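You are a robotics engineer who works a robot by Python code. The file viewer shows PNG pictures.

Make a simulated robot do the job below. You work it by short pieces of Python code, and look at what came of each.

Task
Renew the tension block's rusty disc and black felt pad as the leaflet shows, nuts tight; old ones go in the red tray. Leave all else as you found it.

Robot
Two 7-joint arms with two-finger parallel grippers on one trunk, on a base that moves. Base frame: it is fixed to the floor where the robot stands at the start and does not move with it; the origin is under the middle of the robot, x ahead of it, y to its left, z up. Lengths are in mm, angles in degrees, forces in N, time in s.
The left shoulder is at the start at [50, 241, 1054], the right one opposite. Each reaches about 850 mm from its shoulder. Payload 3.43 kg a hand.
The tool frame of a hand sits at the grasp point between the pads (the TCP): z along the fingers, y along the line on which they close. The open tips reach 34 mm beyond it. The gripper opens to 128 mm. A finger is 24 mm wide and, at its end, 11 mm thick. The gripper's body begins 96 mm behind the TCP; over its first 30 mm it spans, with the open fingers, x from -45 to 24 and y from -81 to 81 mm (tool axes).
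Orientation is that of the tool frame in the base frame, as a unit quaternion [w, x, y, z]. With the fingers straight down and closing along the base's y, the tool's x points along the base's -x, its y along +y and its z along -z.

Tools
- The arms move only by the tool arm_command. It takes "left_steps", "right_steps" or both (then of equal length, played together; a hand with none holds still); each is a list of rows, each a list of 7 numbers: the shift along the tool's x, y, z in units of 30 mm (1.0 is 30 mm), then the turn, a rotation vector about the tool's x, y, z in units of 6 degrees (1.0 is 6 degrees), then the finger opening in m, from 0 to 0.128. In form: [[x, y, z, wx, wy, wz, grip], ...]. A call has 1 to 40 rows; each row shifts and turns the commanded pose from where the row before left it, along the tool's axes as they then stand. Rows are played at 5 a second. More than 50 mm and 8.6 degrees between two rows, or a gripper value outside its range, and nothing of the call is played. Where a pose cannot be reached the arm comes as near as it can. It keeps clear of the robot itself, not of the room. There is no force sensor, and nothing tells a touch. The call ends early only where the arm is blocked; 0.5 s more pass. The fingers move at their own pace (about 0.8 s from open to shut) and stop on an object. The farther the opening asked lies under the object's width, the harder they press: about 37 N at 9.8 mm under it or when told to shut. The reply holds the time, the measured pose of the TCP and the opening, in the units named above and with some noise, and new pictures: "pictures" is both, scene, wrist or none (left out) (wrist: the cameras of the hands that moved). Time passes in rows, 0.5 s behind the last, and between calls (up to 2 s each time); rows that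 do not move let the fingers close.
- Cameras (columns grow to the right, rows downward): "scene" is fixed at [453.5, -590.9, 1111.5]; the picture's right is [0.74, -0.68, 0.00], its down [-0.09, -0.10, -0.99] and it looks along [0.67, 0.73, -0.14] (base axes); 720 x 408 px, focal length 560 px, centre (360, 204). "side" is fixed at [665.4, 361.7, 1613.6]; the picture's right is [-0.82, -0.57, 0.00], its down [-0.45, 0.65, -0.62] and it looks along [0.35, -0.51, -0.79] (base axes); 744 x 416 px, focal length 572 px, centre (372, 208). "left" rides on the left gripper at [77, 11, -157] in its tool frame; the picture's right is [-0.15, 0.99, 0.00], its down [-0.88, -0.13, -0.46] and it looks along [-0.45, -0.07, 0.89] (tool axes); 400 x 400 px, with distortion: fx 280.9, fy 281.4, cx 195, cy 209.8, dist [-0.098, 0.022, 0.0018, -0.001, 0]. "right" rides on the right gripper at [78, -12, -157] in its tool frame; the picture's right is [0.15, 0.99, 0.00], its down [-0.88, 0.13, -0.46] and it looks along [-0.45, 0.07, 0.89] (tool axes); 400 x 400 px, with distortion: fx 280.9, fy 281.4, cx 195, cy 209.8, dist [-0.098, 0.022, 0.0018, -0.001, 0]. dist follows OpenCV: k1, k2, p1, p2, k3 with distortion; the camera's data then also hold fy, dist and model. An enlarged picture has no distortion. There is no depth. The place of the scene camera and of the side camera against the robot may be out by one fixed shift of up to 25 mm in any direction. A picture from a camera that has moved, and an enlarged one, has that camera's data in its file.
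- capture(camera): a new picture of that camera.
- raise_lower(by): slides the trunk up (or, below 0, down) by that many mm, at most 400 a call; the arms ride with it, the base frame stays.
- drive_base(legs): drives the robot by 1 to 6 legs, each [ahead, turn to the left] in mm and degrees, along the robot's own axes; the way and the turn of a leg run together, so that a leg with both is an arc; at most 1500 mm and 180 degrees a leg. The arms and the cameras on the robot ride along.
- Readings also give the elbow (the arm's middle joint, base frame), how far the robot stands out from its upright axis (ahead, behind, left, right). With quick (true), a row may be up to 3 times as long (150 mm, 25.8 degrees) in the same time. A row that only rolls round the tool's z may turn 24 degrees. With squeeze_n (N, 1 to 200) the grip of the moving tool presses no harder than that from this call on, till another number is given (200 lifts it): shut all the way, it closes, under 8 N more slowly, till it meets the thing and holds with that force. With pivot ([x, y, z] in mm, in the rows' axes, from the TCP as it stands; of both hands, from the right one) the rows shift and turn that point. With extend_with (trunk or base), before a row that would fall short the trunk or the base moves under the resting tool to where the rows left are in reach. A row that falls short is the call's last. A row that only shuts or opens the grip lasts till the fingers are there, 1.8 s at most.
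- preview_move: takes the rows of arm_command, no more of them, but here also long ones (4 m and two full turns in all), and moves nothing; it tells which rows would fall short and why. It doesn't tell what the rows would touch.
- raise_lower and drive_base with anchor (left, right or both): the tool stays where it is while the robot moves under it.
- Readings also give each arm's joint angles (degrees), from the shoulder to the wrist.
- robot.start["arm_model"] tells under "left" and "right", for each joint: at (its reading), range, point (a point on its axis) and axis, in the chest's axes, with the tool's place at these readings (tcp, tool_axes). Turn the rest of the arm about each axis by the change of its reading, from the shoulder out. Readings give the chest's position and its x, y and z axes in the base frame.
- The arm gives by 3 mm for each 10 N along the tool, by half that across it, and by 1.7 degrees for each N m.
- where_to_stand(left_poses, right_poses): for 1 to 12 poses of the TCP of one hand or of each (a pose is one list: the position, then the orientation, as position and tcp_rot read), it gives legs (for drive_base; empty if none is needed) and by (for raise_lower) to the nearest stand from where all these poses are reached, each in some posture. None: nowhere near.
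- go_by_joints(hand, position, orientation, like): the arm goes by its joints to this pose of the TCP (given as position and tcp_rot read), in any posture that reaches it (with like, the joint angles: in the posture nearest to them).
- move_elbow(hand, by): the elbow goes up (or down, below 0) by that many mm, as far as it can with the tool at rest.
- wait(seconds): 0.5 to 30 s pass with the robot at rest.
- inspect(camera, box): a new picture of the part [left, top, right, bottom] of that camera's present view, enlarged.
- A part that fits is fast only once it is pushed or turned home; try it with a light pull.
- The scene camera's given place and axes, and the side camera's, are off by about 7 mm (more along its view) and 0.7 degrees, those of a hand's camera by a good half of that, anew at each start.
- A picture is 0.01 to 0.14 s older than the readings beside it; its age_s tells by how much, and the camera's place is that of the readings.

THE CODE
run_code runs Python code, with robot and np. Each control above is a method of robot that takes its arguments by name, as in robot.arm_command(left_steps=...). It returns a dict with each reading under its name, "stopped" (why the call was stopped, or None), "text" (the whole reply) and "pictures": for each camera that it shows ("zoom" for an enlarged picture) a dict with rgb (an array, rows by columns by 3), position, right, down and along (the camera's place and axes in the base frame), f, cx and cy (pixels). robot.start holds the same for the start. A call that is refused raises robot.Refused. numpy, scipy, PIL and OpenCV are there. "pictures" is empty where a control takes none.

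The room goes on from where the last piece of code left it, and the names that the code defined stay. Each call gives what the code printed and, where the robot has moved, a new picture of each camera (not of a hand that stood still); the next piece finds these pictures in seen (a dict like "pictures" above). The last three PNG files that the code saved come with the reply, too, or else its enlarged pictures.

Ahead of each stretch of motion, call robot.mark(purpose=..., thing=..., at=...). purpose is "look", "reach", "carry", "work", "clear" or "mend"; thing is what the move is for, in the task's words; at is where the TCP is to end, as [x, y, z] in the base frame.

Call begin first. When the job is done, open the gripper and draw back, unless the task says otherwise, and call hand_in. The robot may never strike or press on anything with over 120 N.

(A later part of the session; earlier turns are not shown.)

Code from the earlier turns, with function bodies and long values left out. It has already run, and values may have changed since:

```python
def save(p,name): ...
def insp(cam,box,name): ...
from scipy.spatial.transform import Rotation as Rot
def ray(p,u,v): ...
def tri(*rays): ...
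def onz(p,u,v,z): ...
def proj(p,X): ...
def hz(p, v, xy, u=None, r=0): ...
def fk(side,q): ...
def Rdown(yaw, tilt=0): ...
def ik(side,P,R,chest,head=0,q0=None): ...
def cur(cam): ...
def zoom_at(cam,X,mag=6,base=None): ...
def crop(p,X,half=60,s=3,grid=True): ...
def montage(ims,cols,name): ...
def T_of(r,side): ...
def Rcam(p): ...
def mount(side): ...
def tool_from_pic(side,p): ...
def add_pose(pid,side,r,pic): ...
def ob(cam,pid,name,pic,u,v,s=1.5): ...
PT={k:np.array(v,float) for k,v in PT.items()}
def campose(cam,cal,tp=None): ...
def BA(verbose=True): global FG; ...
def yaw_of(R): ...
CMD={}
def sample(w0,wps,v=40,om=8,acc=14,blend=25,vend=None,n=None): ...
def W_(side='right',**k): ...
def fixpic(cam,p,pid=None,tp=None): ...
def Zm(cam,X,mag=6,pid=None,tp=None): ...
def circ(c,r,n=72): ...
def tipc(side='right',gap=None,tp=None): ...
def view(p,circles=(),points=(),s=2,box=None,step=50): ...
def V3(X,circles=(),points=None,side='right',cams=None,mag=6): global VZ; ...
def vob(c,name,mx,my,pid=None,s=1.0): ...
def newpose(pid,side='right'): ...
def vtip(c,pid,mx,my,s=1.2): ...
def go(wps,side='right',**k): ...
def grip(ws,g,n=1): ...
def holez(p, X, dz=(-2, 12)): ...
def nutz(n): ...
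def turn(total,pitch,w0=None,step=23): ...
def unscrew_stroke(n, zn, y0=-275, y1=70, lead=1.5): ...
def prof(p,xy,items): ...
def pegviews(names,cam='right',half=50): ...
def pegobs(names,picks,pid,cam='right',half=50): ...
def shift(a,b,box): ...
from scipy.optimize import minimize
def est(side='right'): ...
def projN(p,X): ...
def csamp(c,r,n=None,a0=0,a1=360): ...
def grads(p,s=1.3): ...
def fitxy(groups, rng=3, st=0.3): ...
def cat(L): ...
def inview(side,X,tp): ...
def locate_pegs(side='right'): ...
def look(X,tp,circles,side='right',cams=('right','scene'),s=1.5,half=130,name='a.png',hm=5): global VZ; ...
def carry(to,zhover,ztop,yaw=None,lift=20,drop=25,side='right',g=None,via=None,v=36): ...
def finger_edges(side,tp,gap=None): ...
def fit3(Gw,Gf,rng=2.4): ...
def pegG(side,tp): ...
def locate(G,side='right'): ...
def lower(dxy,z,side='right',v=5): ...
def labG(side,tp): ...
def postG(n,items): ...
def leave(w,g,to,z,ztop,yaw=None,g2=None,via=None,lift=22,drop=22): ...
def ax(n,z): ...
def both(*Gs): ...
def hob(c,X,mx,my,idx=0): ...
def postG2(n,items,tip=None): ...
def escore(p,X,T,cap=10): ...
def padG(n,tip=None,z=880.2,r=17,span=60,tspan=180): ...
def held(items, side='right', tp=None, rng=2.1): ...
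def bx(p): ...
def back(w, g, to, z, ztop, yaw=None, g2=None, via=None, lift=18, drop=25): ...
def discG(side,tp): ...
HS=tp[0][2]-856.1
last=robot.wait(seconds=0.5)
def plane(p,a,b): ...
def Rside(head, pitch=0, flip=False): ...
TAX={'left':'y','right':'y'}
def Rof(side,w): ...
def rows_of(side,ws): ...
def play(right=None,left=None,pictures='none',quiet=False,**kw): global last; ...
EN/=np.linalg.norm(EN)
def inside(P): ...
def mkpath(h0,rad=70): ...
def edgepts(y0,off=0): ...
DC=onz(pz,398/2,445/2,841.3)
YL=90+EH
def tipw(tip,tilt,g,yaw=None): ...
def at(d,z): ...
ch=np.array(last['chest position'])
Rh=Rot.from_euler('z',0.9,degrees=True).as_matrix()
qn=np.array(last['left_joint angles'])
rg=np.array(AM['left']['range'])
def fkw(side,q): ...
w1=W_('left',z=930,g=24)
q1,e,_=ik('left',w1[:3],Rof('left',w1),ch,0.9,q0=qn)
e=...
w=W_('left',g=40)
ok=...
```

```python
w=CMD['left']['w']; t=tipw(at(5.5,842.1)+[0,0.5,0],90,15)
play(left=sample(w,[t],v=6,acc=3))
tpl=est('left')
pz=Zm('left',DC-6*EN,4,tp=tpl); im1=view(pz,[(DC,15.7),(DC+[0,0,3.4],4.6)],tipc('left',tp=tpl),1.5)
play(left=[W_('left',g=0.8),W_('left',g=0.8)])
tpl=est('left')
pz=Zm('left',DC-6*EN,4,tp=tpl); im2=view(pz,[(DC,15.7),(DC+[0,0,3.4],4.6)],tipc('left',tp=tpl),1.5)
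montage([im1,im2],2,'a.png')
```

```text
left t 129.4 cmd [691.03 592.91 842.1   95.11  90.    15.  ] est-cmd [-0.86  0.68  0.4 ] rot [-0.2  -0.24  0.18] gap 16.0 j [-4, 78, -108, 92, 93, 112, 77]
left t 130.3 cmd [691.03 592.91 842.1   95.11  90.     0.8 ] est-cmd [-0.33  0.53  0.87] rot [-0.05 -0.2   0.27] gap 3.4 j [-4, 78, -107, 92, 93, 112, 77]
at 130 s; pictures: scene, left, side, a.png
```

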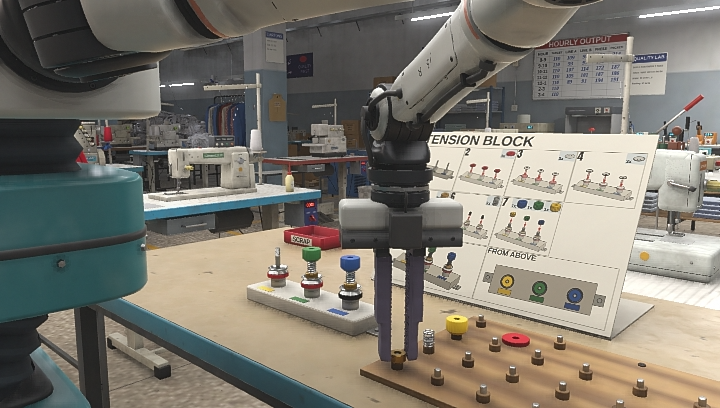

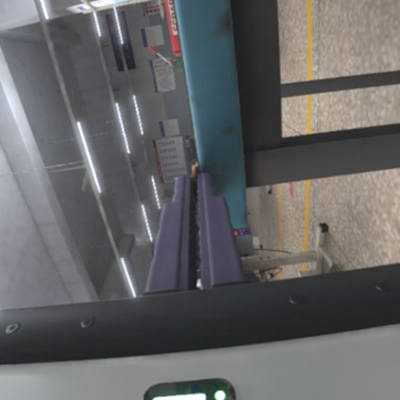

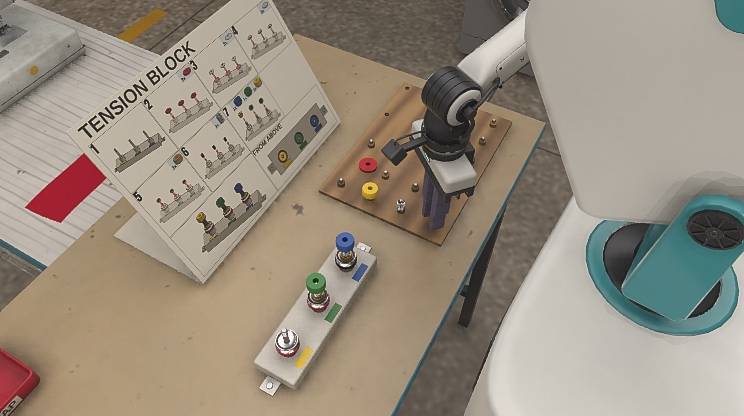

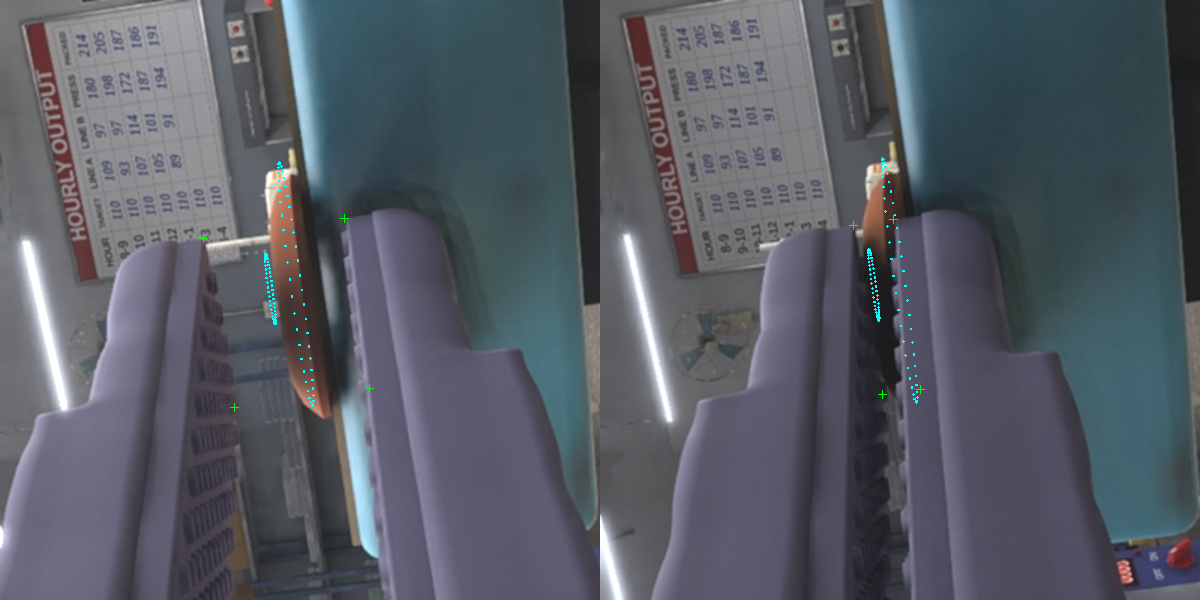

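```python
w=CMD['left']['w']
w1=sample(w,[tipw(at(6.5,860),90,0.8),tipw(at(-30,878),82,0.8)],v=10,om=5,acc=3,blend=8)
tipT=np.array([1243,436,866.]); 
def totray(w):
    return sample(w,[tipw([900,560,925],60,0.8),tipw([1190,450,925],42,0.8,100),tipw(tipT+[-10,0,22],40,0.8,100),tipw(tipT,40,0.8,100)],v=30,om=6,acc=7,blend=[50,30,12],vend=4)
print(robot.preview_move(left_steps=rows_of('left',w1+totray(w1[-1])))['text'])
robot.mark(purpose='carry',thing='rusty disc',at=[float(x) for x in tipw(tipT,40,0,100)[:3]])
play(left=w1)
tpl=est('left'); c=tpl[0]+tpl[1][:,2]*36
view(Zm('left',c,4,tp=tpl),[],[],1.5).save('a.png')
```

```text
left hand would fall short: row 24, 25, 26, 27, 28, 29, 30, 32 (row 24: joint 2, 5 at its end (1 is at the shoulder); short by 10.0 mm and 1.0 degrees; another posture of the arm reaches the last pose; with extend_with the robot looks for a place from which the rows are in reach)
left t 132.6 cmd [726.72 595.6  882.7   95.11  82.     0.8 ] est-cmd [0.97 0.52 0.51] rot [ 0.13  0.01 -0.14] gap 3.4 j [0, 93, -105, 108, 91, 98, 76]
at 133 s; pictures: scene, left, side, a.png
```

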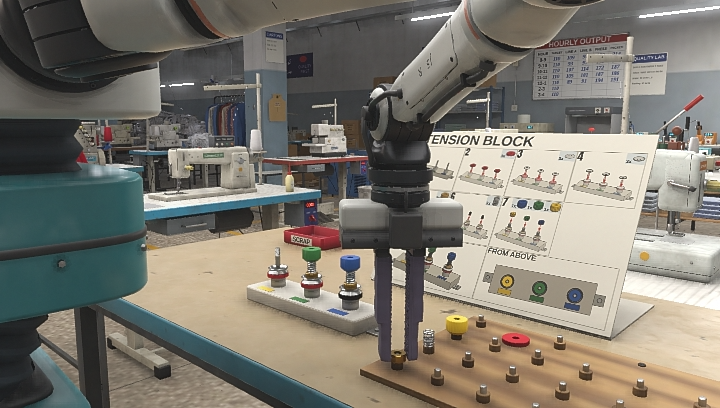

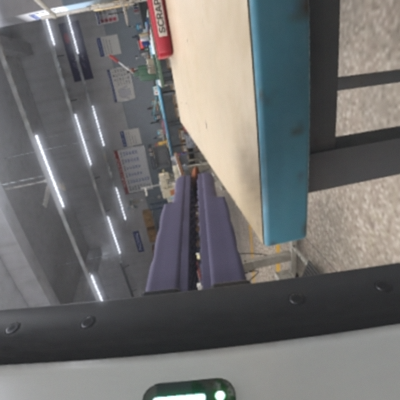

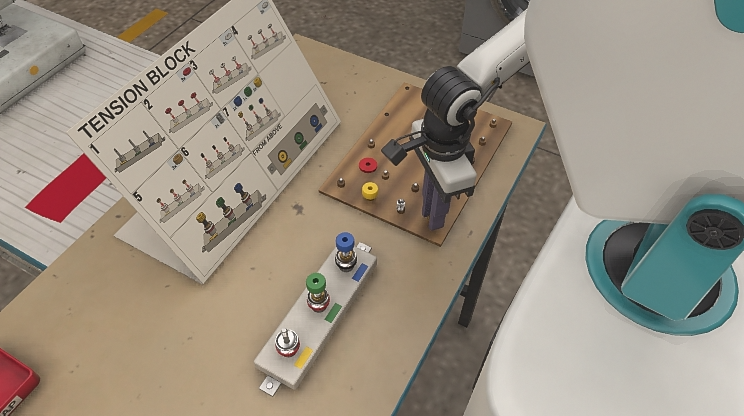

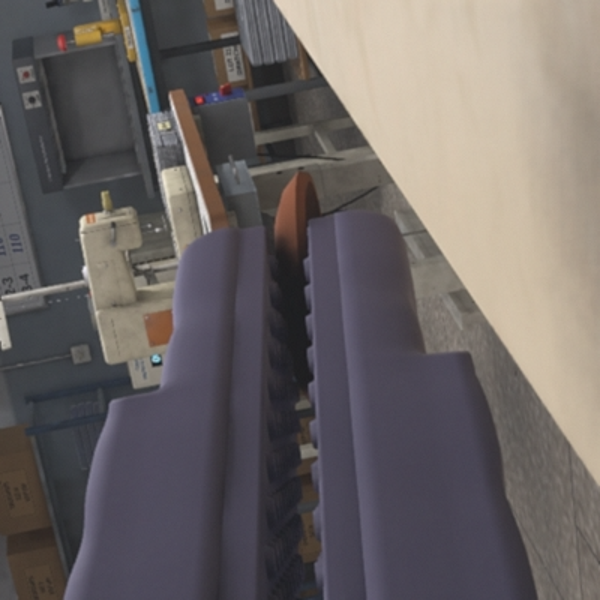

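```python
w=CMD['left']['w']; cand={}
for i,mid in enumerate([[([900,560,925],60,YL)],[([870,590,925],75,YL),([1050,520,935],60,YL)],[([830,520,925],72,YL),([1000,470,935],60,YL)],[([900,580,910],65,YL),([1050,540,920],40,YL)],[([880,500,930],70,YL-10),([1050,450,930],50,YL-10)]]):
  for tf,yf in ((40,100),(35,90)):
    wps=[tipw(p_,t,0.8,y) for p_,t,y in mid]+[tipw([1190,450,920],tf+2,0.8,yf),tipw(tipT+[-10,0,22],tf,0.8,yf),tipw(tipT,tf,0.8,yf)]
    wl=sample(w,wps,v=30,om=6,acc=7,blend=30,vend=4); cand[i,tf]=wl
    print(i,tf,len(wl),robot.preview_move(left_steps=rows_of('left',wl))['text'][:130])
```

```text
0 40 24 left hand would fall short: row 14, 15, 16, 17, 18, 19, 21 (row 14: joint 2, 5 at its end (1 is at the shoulder); short by 28.0 mm
0 35 24 left hand would fall short: row 15, 16, 17, 18, 19, 21 (row 15: joint 2, 5 at its end (1 is at the shoulder); short by 11.0 mm and
1 40 25 left hand would fall short: row 16, 17, 18, 19, 20, 22 (row 16: joint 2, 5 at its end (1 is at the shoulder); short by 29.0 mm and
1 35 25 left hand would fall short: row 17, 18, 19, 20, 23 (row 17: joint 2, 5 at its end (1 is at the shoulder); short by 31.0 mm and 4.0
2 40 25 left hand would fall short: row 14, 15, 16, 17, 18, 19, 20, 22 (row 14: joint 2, 5 at its end (1 is at the shoulder); short by 11.
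2 35 25 left hand would fall short: row 15, 16, 17, 18, 19, 20, 22 (row 15: joint 2, 5 at its end (1 is at the shoulder); short by 19.0 mm
3 40 25 left hand would fall short: row 15, 16, 17, 18, 19, 20, 22 (row 15: joint 2, 5 at its end (1 is at the shoulder); short by 28.0 mm
3 35 25 left hand would fall short: row 16, 17, 18, 19, 21 (row 16: joint 2, 5 at its end (1 is at the shoulder); short by 30.0 mm and 1.0
4 40 25 left hand would fall short: row 16, 17, 18, 19, 20, 22 (row 16: joint 2, 5 at its end (1 is at the shoulder); short by 27.0 mm and
4 35 25 left hand would fall short: row 16, 17, 18, 19, 20, 22 (row 16: joint 2, 5 at its end (1 is at the shoulder); short by 9.0 mm and
at 133 s; pictures: scene, side
```

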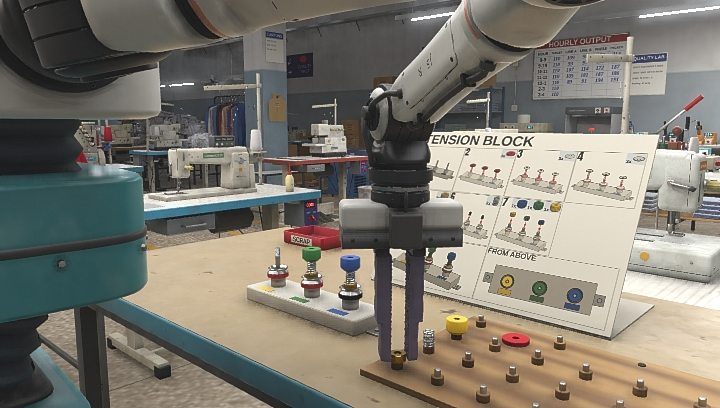

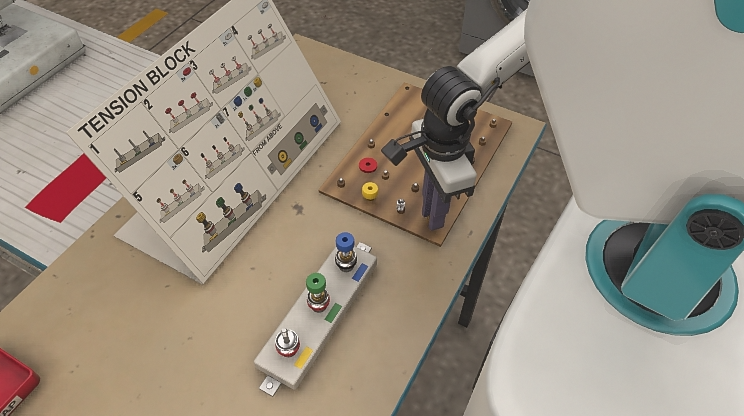

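```python
print(last['left_elbow'])
last=robot.move_elbow(hand='left',by=-80); print(last['stopped'],last['left_elbow'],last['left_joint angles'],last['left_position'],last['left_finger_gap'])
for k,wl in cand.items(): print(k,robot.preview_move(left_steps=rows_of('left',wl))['text'][:130])
```

```text
[568.3, 636.1, 1198.4]
None [586.5, 631.4, 1195.6] [-57.4, 94.1, -50.3, 108.3, 93.9, 101.2, 75.8] [728.0, 596.0, 884.0] 3.4
(0, 40) left hand would fall short: row 14, 15, 16, 17, 18, 19, 21 (row 14: joint 2, 5 at its end (1 is at the shoulder); short by 28.0 mm
(0, 35) left hand would fall short: row 15, 16, 17, 18, 19, 21 (row 15: joint 2, 5 at its end (1 is at the shoulder); short by 11.0 mm and
(1, 40) left hand would fall short: row 16, 17, 18, 19, 20, 22 (row 16: joint 2, 5 at its end (1 is at the shoulder); short by 29.0 mm and
(1, 35) left hand would fall short: row 17, 18, 19, 20, 23 (row 17: joint 2, 5 at its end (1 is at the shoulder); short by 31.0 mm and 4.0
(2, 40) left hand would fall short: row 14, 15, 16, 17, 18, 19, 20, 22 (row 14: joint 2, 5 at its end (1 is at the shoulder); short by 11.
(2, 35) left hand would fall short: row 15, 16, 17, 18, 19, 20, 22 (row 15: joint 2, 5 at its end (1 is at the shoulder); short by 19.0 mm
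(3, 40) left hand would fall short: row 15, 16, 17, 18, 19, 20, 22 (row 15: joint 2, 5 at its end (1 is at the shoulder); short by 28.0 mm
(3, 35) left hand would fall short: row 16, 17, 18, 19, 21 (row 16: joint 2, 5 at its end (1 is at the shoulder); short by 30.0 mm and 1.0
(4, 40) left hand would fall short: row 16, 17, 18, 19, 20, 22 (row 16: joint 2, 5 at its end (1 is at the shoulder); short by 27.0 mm and
(4, 35) left hand would fall short: row 16, 17, 18, 19, 20, 22 (row 16: joint 2, 5 at its end (1 is at the shoulder); short by 9.0 mm and
at 135 s; pictures: scene, side
```

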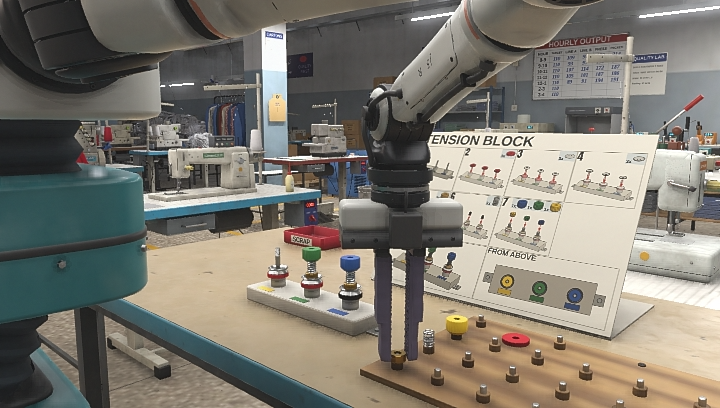

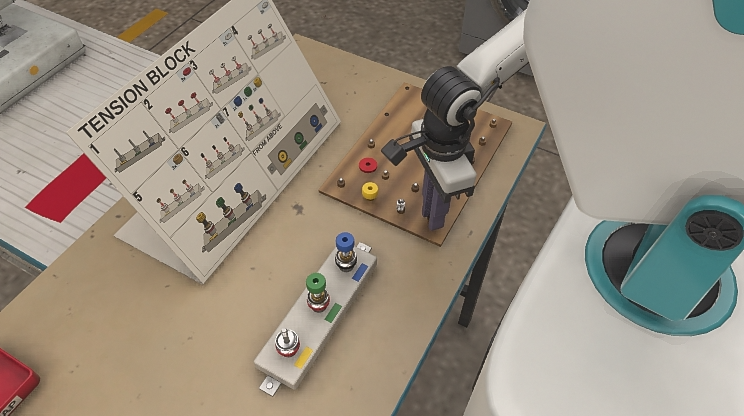

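```python
w=CMD['left']['w']; cand={}
mids=[[([770,480,885],82,YL),([900,430,930],62,YL)],
      [([780,440,885],80,YL),([950,400,935],62,YL)],
      [([770,470,880],85,YL+10),([900,420,945],75,YL+10),([1050,430,945],65,YL+5)],
      [([790,520,890],75,YL),([900,480,900],50,YL),([1050,450,900],35,YL)],
      [([830,600,900],60,YL),([900,600,900],25,YL),([1000,520,900],15,YL)],
      [([830,560,900],55,YL-20),([900,520,900],20,YL-40),([1000,480,900],10,YL-30)],
      [([800,500,900],70,YL+20),([900,450,915],55,YL+25),([1050,440,915],45,YL+20)],
      [([800,500,900],70,YL-20),([900,400,915],55,YL-35),([1050,380,915],45,YL-20)]]
for i,mid in enumerate(mids):
    tf,yf=40,100
    wps=[tipw(p_,t,0.8,y) for p_,t,y in mid]+[tipw([1190,450,920],tf+2,0.8,yf),tipw(tipT+[-10,0,22],tf,0.8,yf),tipw(tipT,tf,0.8,yf)]
    wl=sample(w,wps,v=30,om=6.5,acc=7,blend=30,vend=4); cand[i]=wl
    print(i,len(wl),robot.preview_move(left_steps=rows_of('left',wl[:40]))['text'][:150])
```

```text
0 27 left hand would fall short: row 9, 10, 11, 12, 13, 14, 20, 21, 22, 23, 26 (row 9: joint 4 at its end (1 is at the shoulder); short by 7.0 mm and 1.0 d
1 28 left hand would fall short: row 11, 12, 13, 14, 15, 16, 22, 23, 24, 26 (row 11: joint 4 at its end (1 is at the shoulder); short by 30.0 mm and 3.0 de
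2 28 left hand would fall short: row 11, 12, 13, 18, 19, 20, 21, 22, 23, 24, 25 (row 11: joint 4 at its end (1 is at the shoulder); short by 27.0 mm and 2.
3 25 left hand would fall short: row 8, 9, 14, 15, 16, 17, 18, 19, 20, 22 (row 8: joint 4 at its end (1 is at the shoulder); short by 8.0 mm and 2.0 degree
4 28 left hand would fall short: row 24, 25, 26, 27, 28 (row 24: joint 1, 2, 7 at its end (1 is at the shoulder); short by 7.0 mm and 0.0 degrees; another 
5 30 left hand would fall short: row 14, 15, 16, 17, 27, 28, 30 (row 14: joint 2, 7 at its end (1 is at the shoulder); short by 9.0 mm and 1.0 degrees; ano
6 26 left hand would fall short: row 7, 8, 9, 10, 11, 12, 13, 14, 15, 16, 17, 18, 19 (row 7: joint 4 at its end (1 is at the shoulder); short by 31.0 mm an
7 27 left hand would fall short: row 17, 18, 19, 20, 21, 22, 24 (row 17: joint 2, 5 at its end (1 is at the shoulder); short by 10.0 mm and 2.0 degrees; an
at 135 s; pictures: scene, side
```

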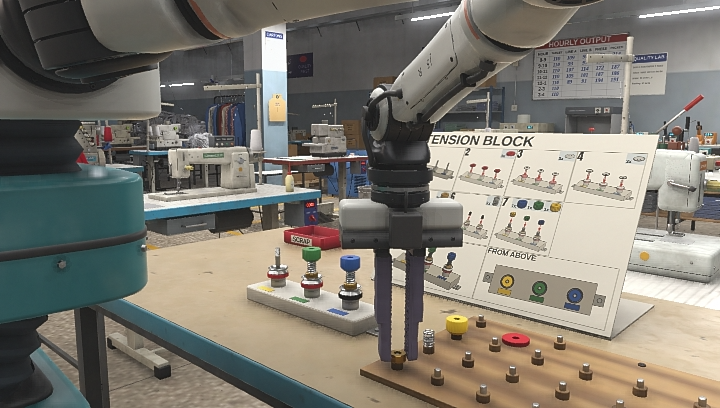

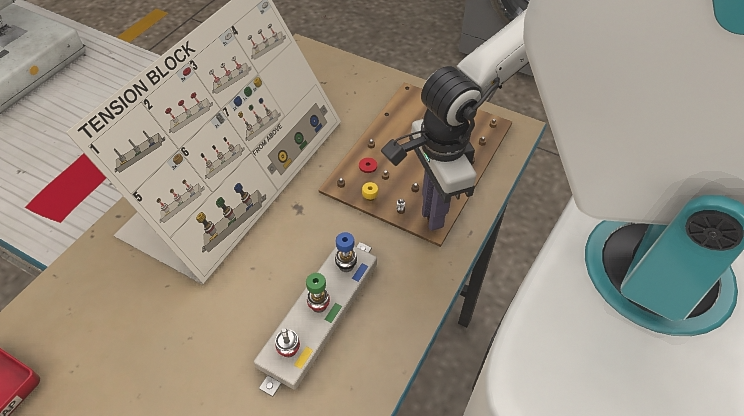

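```python
ch=np.array(last['chest position']); qn=np.array(last['left_joint angles'])
BOXP=np.array([[x,y,z] for x in (-45,24) for y in (-81,81) for z in (-96,-130)]+[[x,y,34] for x in (-12,12) for y in (-13,13)]+[[0,0,56]]+[[110,y,-157] for y in (-15,37)])
def trace(qa,qb,n=11):
    for t in np.linspace(0,1,n):
        p,R,pp=fkw('left',qa+(qb-qa)*t); Q=p+BOXP@R.T; on=Q[Q[:,0]>715]
        print(round(t,2),'tip',(p+34*R[:,2]).round(0),'z',R[:,2].round(2),'low',(on[:,2].min().round(0) if len(on) else None),'elbow',pp[3].round(0))
for tip,tf,yf in (([1200,445,940],40,100),):
    wt=tipw(tip,tf,0.8,yf)
    for qs in ([85,40,-105,65,70,-42,125],[60,40,-70,70,60,-30,110]):
        q2,e,_=ik('left',wt[:3],Rof('left',wt),ch,0.9,q0=qs); print('target',q2,e); trace(qn,q2)
```

```text
target [  94.55   52.97 -106.8    89.31   57.84  -51.77  150.68] 0.0016642022995560692
0.0 tip [762. 599. 879.] z [ 0.99  0.09 -0.14] low 866.0 elbow [ 587.  636. 1196.]
0.1 tip [795. 570. 836.] z [ 0.98  0.   -0.21] low 822.0 elbow [ 572.  636. 1184.]
0.2 tip [833. 530. 798.] z [ 0.95 -0.11 -0.28] low 782.0 elbow [ 565.  634. 1164.]
0.3 tip [876. 484. 767.] z [ 0.91 -0.23 -0.34] low 724.0 elbow [ 569.  630. 1140.]
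0.4 tip [920. 436. 747.] z [ 0.85 -0.35 -0.4 ] low 714.0 elbow [ 586.  625. 1119.]
0.5 tip [965. 393. 737.] z [ 0.77 -0.44 -0.47] low 717.0 elbow [ 613.  618. 1104.]
0.6 tip [1011.  363.  739.] z [ 0.68 -0.48 -0.55] low 724.0 elbow [ 647.  610. 1098.]
0.7 tip [1058.  351.  754.] z [ 0.61 -0.45 -0.65] low 740.0 elbow [ 686.  601. 1107.]
0.8 tip [1109.  362.  788.] z [ 0.58 -0.34 -0.74] low 772.0 elbow [ 724.  590. 1129.]
0.9 tip [1159.  395.  848.] z [ 0.59 -0.14 -0.79] low 830.0 elbow [ 756.  578. 1165.]
1.0 tip [1200.  445.  940.] z [ 0.63  0.11 -0.77] low 923.0 elbow [ 777.  565. 1214.]
target [ 71.95  53.11 -74.42  89.31  49.36 -63.03 140.86] 0.0016356628238368806
0.0 tip [762. 599. 879.] z [ 0.99  0.09 -0.14] low 866.0 elbow [ 587.  636. 1196.]
0.1 tip [800. 564. 836.] z [ 0.98 -0.02 -0.21] low 822.0 elbow [ 572.  636. 1184.]
0.2 tip [842. 524. 800.] z [ 0.95 -0.14 -0.27] low 785.0 elbow [ 564.  634. 1165.]
0.3 tip [886. 482. 772.] z [ 0.91 -0.25 -0.33] low 729.0 elbow [ 565.  630. 1142.]
0.4 tip [931. 442. 753.] z [ 0.85 -0.35 -0.4 ] low 721.0 elbow [ 576.  625. 1120.]
0.5 tip [977. 410. 744.] z [ 0.77 -0.41 -0.48] low 725.0 elbow [ 597.  619. 1101.]
0.6 tip [1025.  389.  746.] z [ 0.71 -0.43 -0.57] low 732.0 elbow [ 626.  611. 1089.]
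0.7 tip [1074.  382.  763.] z [ 0.65 -0.38 -0.66] low 749.0 elbow [ 661.  601. 1086.]
0.8 tip [1123.  391.  799.] z [ 0.63 -0.27 -0.73] low 783.0 elbow [ 699.  591. 1094.]
0.9 tip [1167.  413.  857.] z [ 0.62 -0.1  -0.77] low 840.0 elbow [ 736.  579. 1114.]
1.0 tip [1200.  445.  940.] z [ 0.63  0.11 -0.77] low 923.0 elbow [ 769.  565. 1146.]
at 135 s; pictures: none, as the robot has not moved
```

```python
wt=tipw([1190,445,935],40,0.8,100)
q2,e,_=ik('left',wt[:3],Rof('left',wt),ch,0.9,q0=[85,40,-105,65,70,-42,125])
ts=np.linspace(0,1,13)
def pathcost(qs,rep=False):
    c=0;L=0;prev=None
    for qa,qb in zip(qs[:-1],qs[1:]):
        P=[]
        for t in ts:
            p,R,pp=fkw('left',qa+(qb-qa)*t); Q=p+BOXP@R.T
            need=868-np.clip(700-Q[:,0],0,None)*3
            c+=np.sum(np.clip(need-Q[:,2],0,None)**2)+np.clip(330-p[1],0,None)**2
            tip=p+34*R[:,2]; P.append(p)
            if prev is not None: L+=np.linalg.norm(tip-prev[0])+100*Rot.from_matrix(R@prev[1].T).magnitude()
            prev=(tip,R)
        P=np.array(P); c+=np.clip(min(P[0,2],P[-1,2])-30-P[:,2].min(),0,None)**2
    return L+c
best=None
for q0 in ([30,90,-135,110,90,70,80],[45,80,-135,120,90,30,90],[60,75,-130,120,80,0,110]):
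    s=minimize(lambda q:pathcost([qn,q,q2]),q0,method='L-BFGS-B',bounds=[(a+8,b-8) for a,b in rg[:3]]+[(10,128)]+[(a+8,b-8) for a,b in rg[4:]],options=dict(maxiter=80,eps=1e-3))
    print(s.fun,s.x.round(0))
    if best is None or s.fun<best.fun: best=s
qm=best.x; trace(qn,qm,7); trace(qm,q2,7)
```

```text
1142.6057014781777 [  93.  139. -139.  124.   48.   50.   26.]
1184.4025896597793 [ 123.  139. -139.  111.    9.   58.  112.]
3441.293694539422 [ 116.   71.   78.   10. -127.  107.  139.]
0.0 tip [762. 599. 879.] z [ 0.99  0.09 -0.14] low 866.0 elbow [ 587.  636. 1196.]
0.17 tip [829. 565. 920.] z [ 0.99 -0.13 -0.08] low 905.0 elbow [ 605.  634. 1236.]
0.33 tip [862. 554. 972.] z [ 0.97 -0.25 -0.05] low 895.0 elbow [ 589.  626. 1285.]
0.5 tip [ 866.  562. 1019.] z [ 0.96 -0.27 -0.03] low 947.0 elbow [ 536.  611. 1318.]
0.67 tip [ 852.  574. 1050.] z [ 0.98 -0.22  0.02] low 984.0 elbow [ 463.  592. 1315.]
0.83 tip [ 840.  576. 1059.] z [ 0.99 -0.13  0.11] low 992.0 elbow [ 392.  566. 1266.]
1.0 tip [ 849.  553. 1056.] z [ 0.97 -0.06  0.24] low 979.0 elbow [ 352.  536. 1177.]
0.0 tip [ 849.  553. 1056.] z [ 0.97 -0.06  0.24] low 979.0 elbow [ 352.  536. 1177.]
0.17 tip [920. 552. 995.] z [ 0.98 -0.17 -0.04] low 890.0 elbow [ 411.  586. 1181.]
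0.33 tip [986. 550. 947.] z [ 0.93 -0.22 -0.28] low 905.0 elbow [ 480.  620. 1185.]
0.5 tip [1048.  544.  919.] z [ 0.86 -0.19 -0.48] low 904.0 elbow [ 556.  635. 1191.]
0.67 tip [1107.  527.  910.] z [ 0.78 -0.11 -0.62] low 896.0 elbow [ 632.  632. 1198.]
0.83 tip [1156.  494.  916.] z [ 0.7  -0.   -0.71] low 901.0 elbow [ 706.  610. 1205.]
1.0 tip [1190.  445.  935.] z [ 0.63  0.11 -0.77] low 918.0 elbow [ 771.  570. 1212.]
at 135 s; pictures: none, as the robot has not moved
```

```python
w=CMD['left']['w']
def mk(mid,tf=35,yf=100,v=30):
    wps=[tipw(p_,t,0.8,y) for p_,t,y in mid]+[tipw([1190,450,920],tf,0.8,yf),tipw(tipT+[-10,0,22],tf,0.8,yf),tipw(tipT,tf,0.8,yf)]
    return sample(w,wps,v=v,om=8,acc=9,blend=30,vend=6)
mids=[[([790,600,890],60,YL),([770,600,895],5,YL),([1000,520,900],15,YL)],
      [([800,610,890],55,YL),([750,615,895],-10,YL),([950,540,900],0,YL)],
      [([800,610,900],55,YL-15),([780,615,900],10,YL-30),([950,540,900],10,YL-20)],
      [([810,576,900],70,YL),([810,576,900],30,YL),([740,600,895],0,YL),([950,540,900],5,YL)],
      [([800,620,890],60,YL+15),([780,620,895],10,YL+15),([1000,520,900],15,YL)],
      [([850,620,890],60,YL),([1000,620,900],40,YL)],
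      [([850,620,890],60,YL+20),([1000,620,900],45,YL+30)]]
for i,mid in enumerate(mids):
    wl=mk(mid); cand[i]=wl
    print(i,len(wl),robot.preview_move(left_steps=rows_of('left',wl[:40]))['text'][:170])
```

```text
0 30 left hand would fall short: row 27, 28, 29, 30 (row 27: joint 1, 2 at its end (1 is at the shoulder); short by 14.0 mm and 0.0 degrees; another posture of the arm reaches
1 33 left hand would fall short: row 30, 31, 32, 33 (row 30: joint 1, 2 at its end (1 is at the shoulder); short by 16.0 mm and 0.0 degrees; another posture of the arm reaches
2 31 left hand would fall short: row 13, 14, 15, 16, 17, 18 (row 13: joint 2, 7 at its end (1 is at the shoulder); short by 20.0 mm and 1.0 degrees; another posture of the arm
3 32 left hand would fall short: row 29, 30, 31, 32 (row 29: joint 1, 2 at its end (1 is at the shoulder); short by 15.0 mm and 0.0 degrees; another posture of the arm reaches
4 30 left hand would fall short: row 27, 28, 29, 30 (row 27: joint 1, 2 at its end (1 is at the shoulder); short by 15.0 mm and 0.0 degrees; another posture of the arm reaches
5 24 left hand would fall short: row 15, 16, 17, 18, 19, 20, 23 (row 15: joint 2, 5 at its end (1 is at the shoulder); short by 17.0 mm and 1.0 degrees; another posture of the
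6 24 left hand would fall short: row 9, 10, 11, 12, 13, 14, 15, 16, 17, 18, 19, 20, 23 (row 9: joint 2, 5 at its end (1 is at the shoulder); short by 18.0 mm and 2.0 degrees;
at 135 s; pictures: scene, side
```

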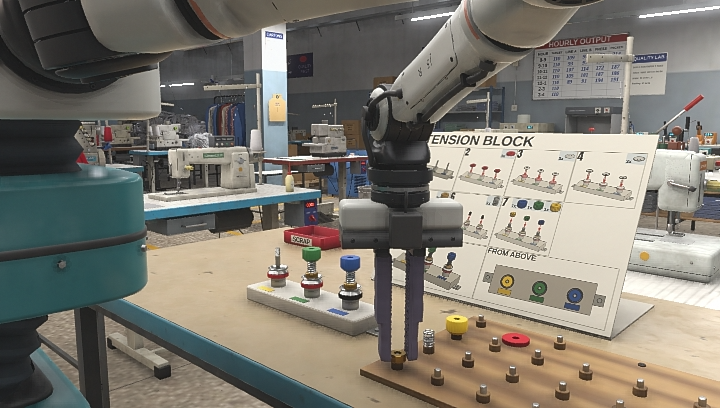

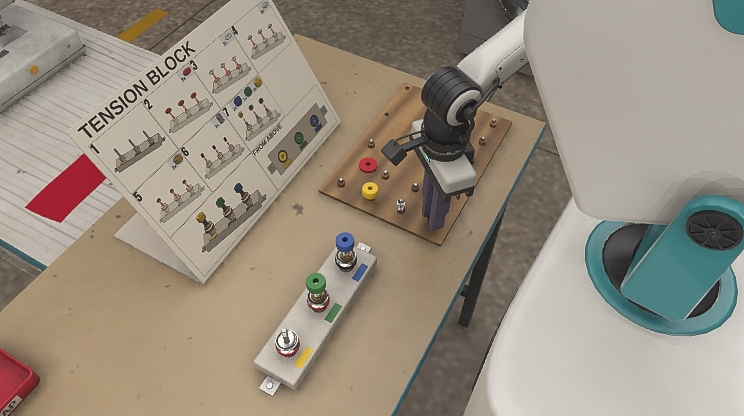

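```python
def unp(x): return [qn,x[:7],x[7:14],q2]
bnds=([(a+6,b-6) for a,b in rg[:3]]+[(10,128)]+[(a+8,b-8) for a,b in rg[4:]])*2
ts=np.linspace(0,1,9); best=None
for x0 in ([35,95,-140,110,92,95,78, 95,115,-135,125,80,-10,95],[35,95,-140,110,92,95,78, 70,85,-135,115,80,-20,95],[35,110,-140,120,92,60,78, 100,110,-130,120,80,-60,100]):
    s=minimize(lambda x:pathcost(unp(x)),x0,method='L-BFGS-B',bounds=bnds,options=dict(maxiter=120,eps=1e-3))
    print(s.fun,s.x.round(0))
    if best is None or s.fun<best.fun: best=s
QS=unp(best.x)
for a,b in zip(QS[:-1],QS[1:]): trace(a,b,5); print()
```

```text
698.4753668192358 [  81.  126. -141.  126.   65.   36.   74.   87.  100. -109.  119.   64.  -17.  115.]
1329.059328850819 [ 160.  141. -141.   91.  -32.   75.  142.  103.  112. -124.  128.  -20.   -8.  164.]
797.1314533529701 [ 108.  140. -141.  128.   31.   21.  107.  118.   70. -141.  101.   66.  -15.  135.]
0.0 tip [762. 599. 879.] z [ 0.99  0.09 -0.14] low 866.0 elbow [ 587.  636. 1196.]
0.25 tip [828. 562. 898.] z [ 0.98 -0.12 -0.18] low 885.0 elbow [ 598.  633. 1244.]
0.5 tip [848. 560. 927.] z [ 0.96 -0.17 -0.23] low 886.0 elbow [ 555.  624. 1289.]
0.75 tip [843. 561. 938.] z [ 0.96 -0.12 -0.25] low 924.0 elbow [ 474.  606. 1287.]
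1.0 tip [856. 520. 928.] z [ 0.97 -0.1  -0.21] low 881.0 elbow [ 403.  581. 1216.]

0.0 tip [856. 520. 928.] z [ 0.97 -0.1  -0.21] low 881.0 elbow [ 403.  581. 1216.]
0.25 tip [899. 509. 914.] z [ 0.92 -0.2  -0.33] low 879.0 elbow [ 435.  601. 1209.]
0.5 tip [941. 502. 910.] z [ 0.87 -0.25 -0.43] low 891.0 elbow [ 469.  616. 1204.]
0.75 tip [982. 499. 917.] z [ 0.82 -0.25 -0.52] low 905.0 elbow [ 504.  627. 1200.]
1.0 tip [1021.  497.  935.] z [ 0.78 -0.21 -0.59] low 922.0 elbow [ 540.  634. 1199.]

0.0 tip [1021.  497.  935.] z [ 0.78 -0.21 -0.59] low 922.0 elbow [ 540.  634. 1199.]
0.25 tip [1063.  492.  917.] z [ 0.72 -0.17 -0.67] low 902.0 elbow [ 602.  636. 1196.]
0.5 tip [1106.  482.  911.] z [ 0.67 -0.09 -0.73] low 895.0 elbow [ 663.  625. 1198.]
0.75 tip [1150.  467.  917.] z [ 0.65  0.   -0.76] low 900.0 elbow [ 720.  603. 1203.]
1.0 tip [1190.  445.  935.] z [ 0.63  0.11 -0.77] low 918.0 elbow [ 771.  570. 1212.]
at 135 s; pictures: none, as the robot has not moved
```

```python
wt=tipw([856,522,935],78,0.8,84); Rt=Rof('left',wt)
qa,e,_=ik('left',wt[:3],Rt,ch,0.9,q0=[78,126,-139,126,65,36,74]); print(qa,e); trace(qn,qa,7)
qq=Rot.from_matrix(Rt).as_quat()
lows=[]
for t in np.linspace(0,1,21):
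    p,R,pp=fkw('left',qn+(qa-qn)*t); Q=p+BOXP@R.T; lows.append(Q[Q[:,0]>715][:,2].min())
if e<0.5 and min(lows)>862:
    robot.mark(purpose='carry',thing='rusty disc',at=[float(x) for x in tipw(tipT,40,0,100)[:3]])
    last=robot.go_by_joints(hand='left',position=[float(x) for x in wt[:3]],orientation=[float(qq[3]),*map(float,qq[:3])],like=[float(x) for x in qa])
    CMD['left']=dict(w=wt.copy(),R=Rt); print(last['stopped'],last['left_position'],wt,last['left_joint angles'],last['left_finger_gap'],last['chest position'])
    w=CMD['left']['w']
    for i,mid in enumerate([[([1020,495,930],55,85)],[([1020,495,930],50,100)]]):
        cand[i]=mk(mid,40,100); print(i,len(cand[i]),robot.preview_move(left_steps=rows_of('left',cand[i]))['text'][:170])
```

```text
[  78.83  126.1  -138.87  126.86   65.4    36.56   80.78] 5.452357462817016e-05
0.0 tip [762. 599. 879.] z [ 0.99  0.09 -0.14] low 866.0 elbow [ 587.  636. 1196.]
0.17 tip [812. 569. 890.] z [ 0.98 -0.07 -0.16] low 877.0 elbow [ 600.  635. 1226.]
0.33 tip [840. 557. 910.] z [ 0.97 -0.15 -0.2 ] low 896.0 elbow [ 590.  631. 1261.]
0.5 tip [850. 558. 929.] z [ 0.96 -0.17 -0.23] low 885.0 elbow [ 557.  624. 1289.]
0.67 tip [848. 561. 941.] z [ 0.96 -0.14 -0.25] low 927.0 elbow [ 505.  613. 1297.]
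0.83 tip [846. 553. 942.] z [ 0.96 -0.11 -0.24] low 928.0 elbow [ 449.  599. 1275.]
1.0 tip [856. 522. 935.] z [ 0.97 -0.1  -0.21] low 883.0 elbow [ 404.  581. 1222.]
None [823.7, 525.1, 942.2] [823.12 525.46 942.03  84.    78.     0.8 ] [75.9, 124.4, -137.3, 127.0, 67.7, 38.5, 79.6] 3.4 [532.7, 84.2, 1201.6]
0 19 every row is in reach
1 19 every row is in reach
at 140 s; pictures: scene, left, side
```

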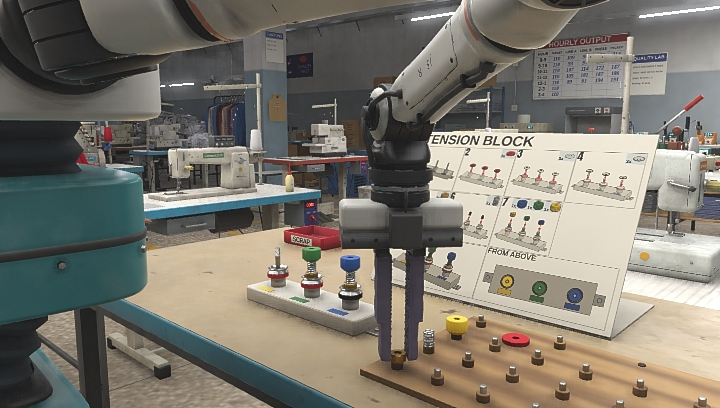

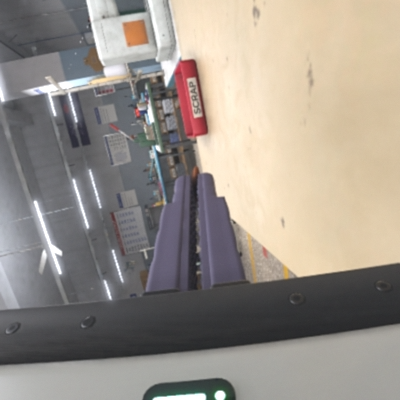

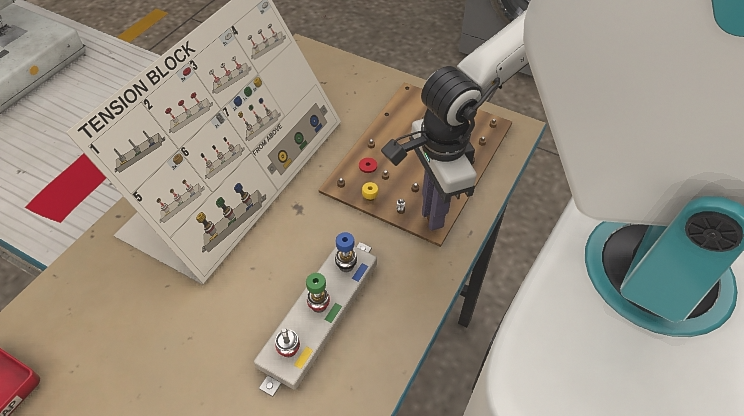

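```python
Yc=PT['Y']+[-0.6,-0.3,0]
wr=carry(Yc,966.5,990,lift=40,via=[895,-50],drop=14)
robot.mark(purpose='carry',thing='rusty disc and yellow post spacer',at=[float(x) for x in tipw(tipT,40,0,100)[:3]])
play(left=cand[0],right=wr)
tpl=est('left'); c=tpl[0]+tpl[1][:,2]*40
montage([view(Zm('left',c,2,tp=tpl),[],[],1.2),view(Zm('scene',tipT,5),[],[],1)],2,'b.png')
tp=locate(padG('Y')); c=tp[0]-[0,0,HS]
dh=held([(HS-8.9,4.55,90)],tp=tp); need=PT['Y']-tp[0]-dh; print('need',need)
look(ax('Y',922),tp,[(ax('Y',926.9),3),(ax('Y',880.2),17),(c+dh,9.4),(c+dh+[0,0,8.9],4.55)],hm=4)
```

```text
right t 145.2 cmd [ 934.48  159.49  966.5  -126.      0.     14.  ] est-cmd [-1.27 -0.2   1.56] rot [0.02 0.07 0.2 ] gap 17.2 j [104, -1, -106, 87, -74, 76, 30]
left t 145.2 cmd [1221.6   432.23  891.89  100.     40.      0.8 ] est-cmd [ 1.05 -0.64  0.02] rot [-0.21  0.09  0.13] gap 3.4 j [89, 41, -114, 72, 59, -40, 153]
groups 1 shift [1.13 0.7  0.32] q 2.52 true [934.34 159.99 968.38] true-cmd [-0.14  0.5   1.88]
held offset [-0.11 -0.09  0.  ] tool [-0.13 -0.04  0.  ] q 3.61
need [  0.85  -0.11 -31.41]
at 145 s; pictures: scene, right, left, side, b.png, a.png
```

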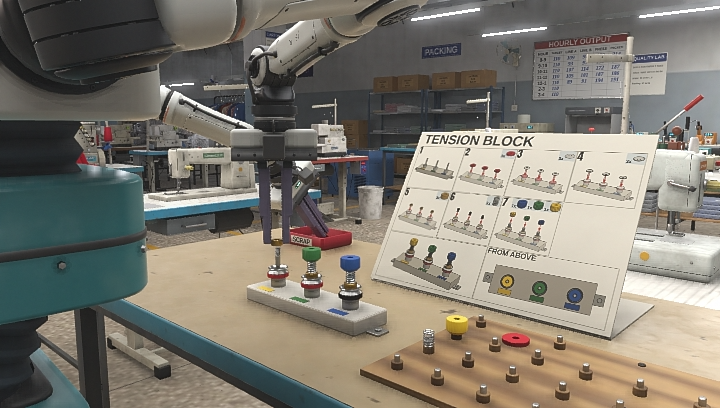

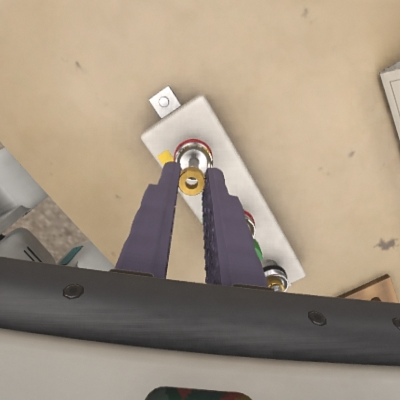

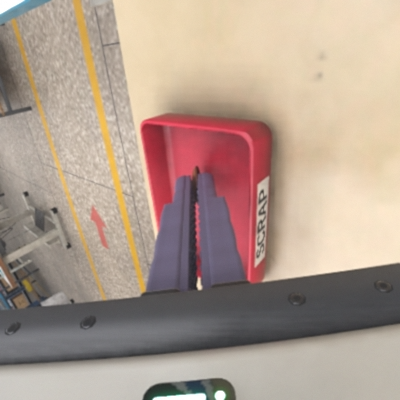

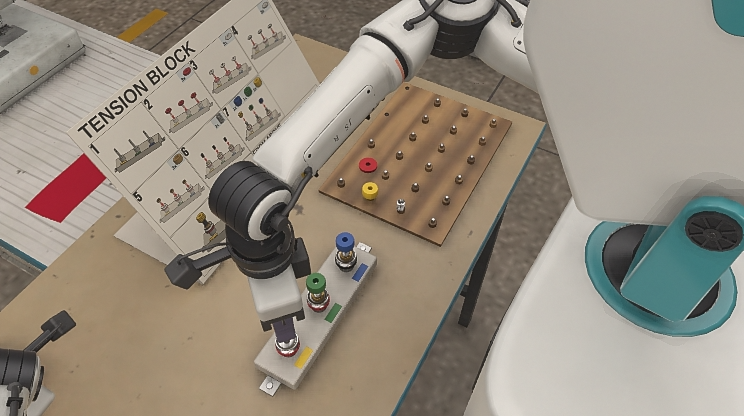

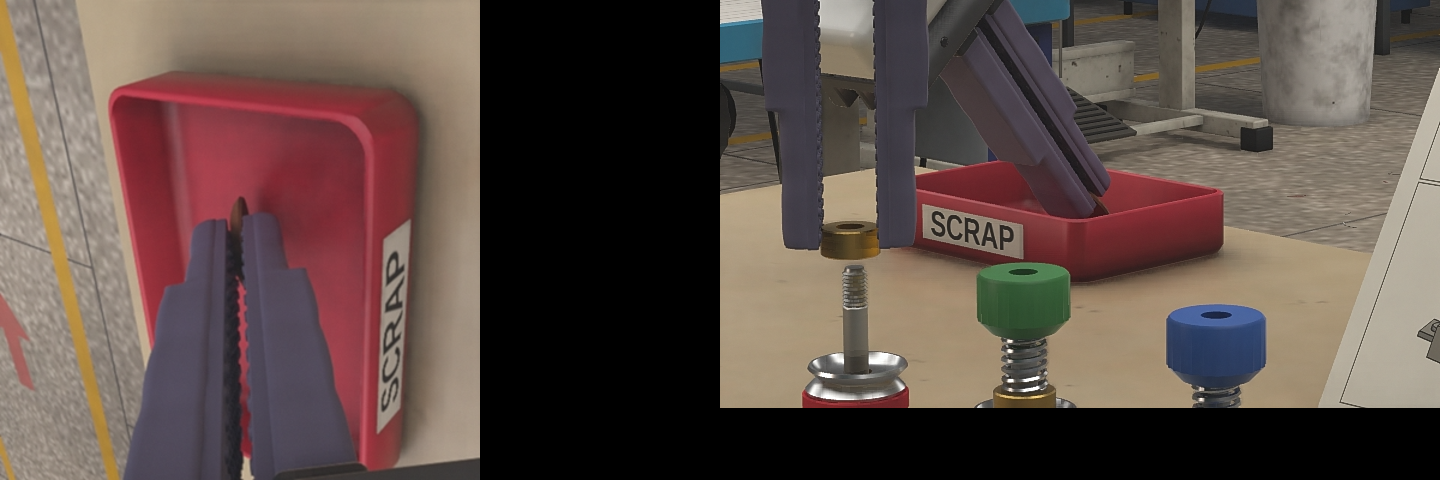

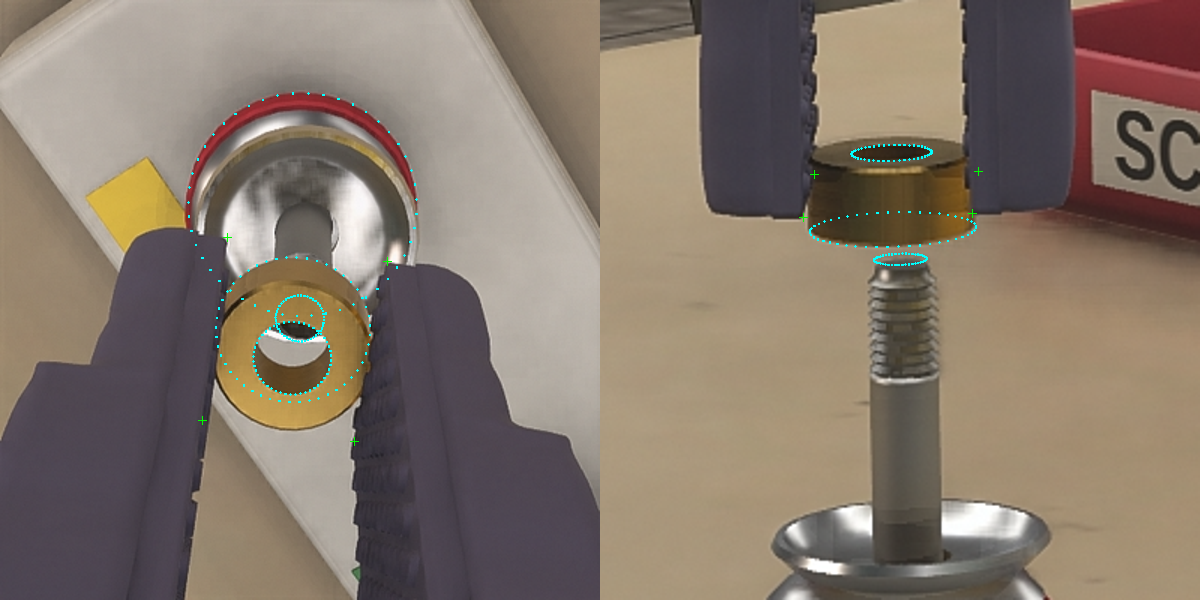

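```python
w=W_('left',g=16)
wl=[w,w]+sample(w,[tipw(tipT+[-22,-2,45],38,20,100),np.array([1120,440,985,70,10,44]),np.array([1060,430,1000,48,0,44])],v=30,om=8,acc=8,blend=[20,30],vend=10)
wr=lower([0.6,-0.1],956,v=4); wr=wr+sample(wr[-1],[np.array([*wr[-1][:2],928.2,-126,0,14])],v=8,acc=5)
robot.mark(purpose='carry',thing='yellow post spacer',at=[float(PT['Y'][0]),float(PT['Y'][1]),929.6])
play(left=wl,right=wr); TAX['left']='y'
tp=locate(padG('Y',180)); c=tp[0]-[0,0,HS]
look(ax('Y',900),tp,[(ax('Y',926.9),3),(ax('Y',880.2),17),(ax('Y',900.7),9.4)],hm=4)
tpl=est('left'); montage([view(Zm('left',[1241,456,850],3,tp=tpl),[],[],1),view(Zm('scene',tipT,5),[],[],1)],2,'b.png')
```

```text
right t 148.5 cmd [ 935.08  159.39  928.2  -126.      0.     14.  ] est-cmd [-0.01 -1.03  1.41] rot [0.09 0.05 0.1 ] gap 17.2 j [101, -1, -108, 86, -77, 72, 31]
left t 148.5 cmd [1060.  430. 1000.   48.    0.   44.] est-cmd [ 0.64  0.28 -0.07] rot [ 0.13 -0.13  0.09] gap 44.0 j [108, 49, -111, 80, 103, -85, 75]
groups 2 shift [0.06 0.86 0.6 ] q 2.23 true [935.13 159.22 930.22] true-cmd [ 0.05 -0.17  2.02]
at 149 s; pictures: scene, right, left, side, a.png, b.png
```

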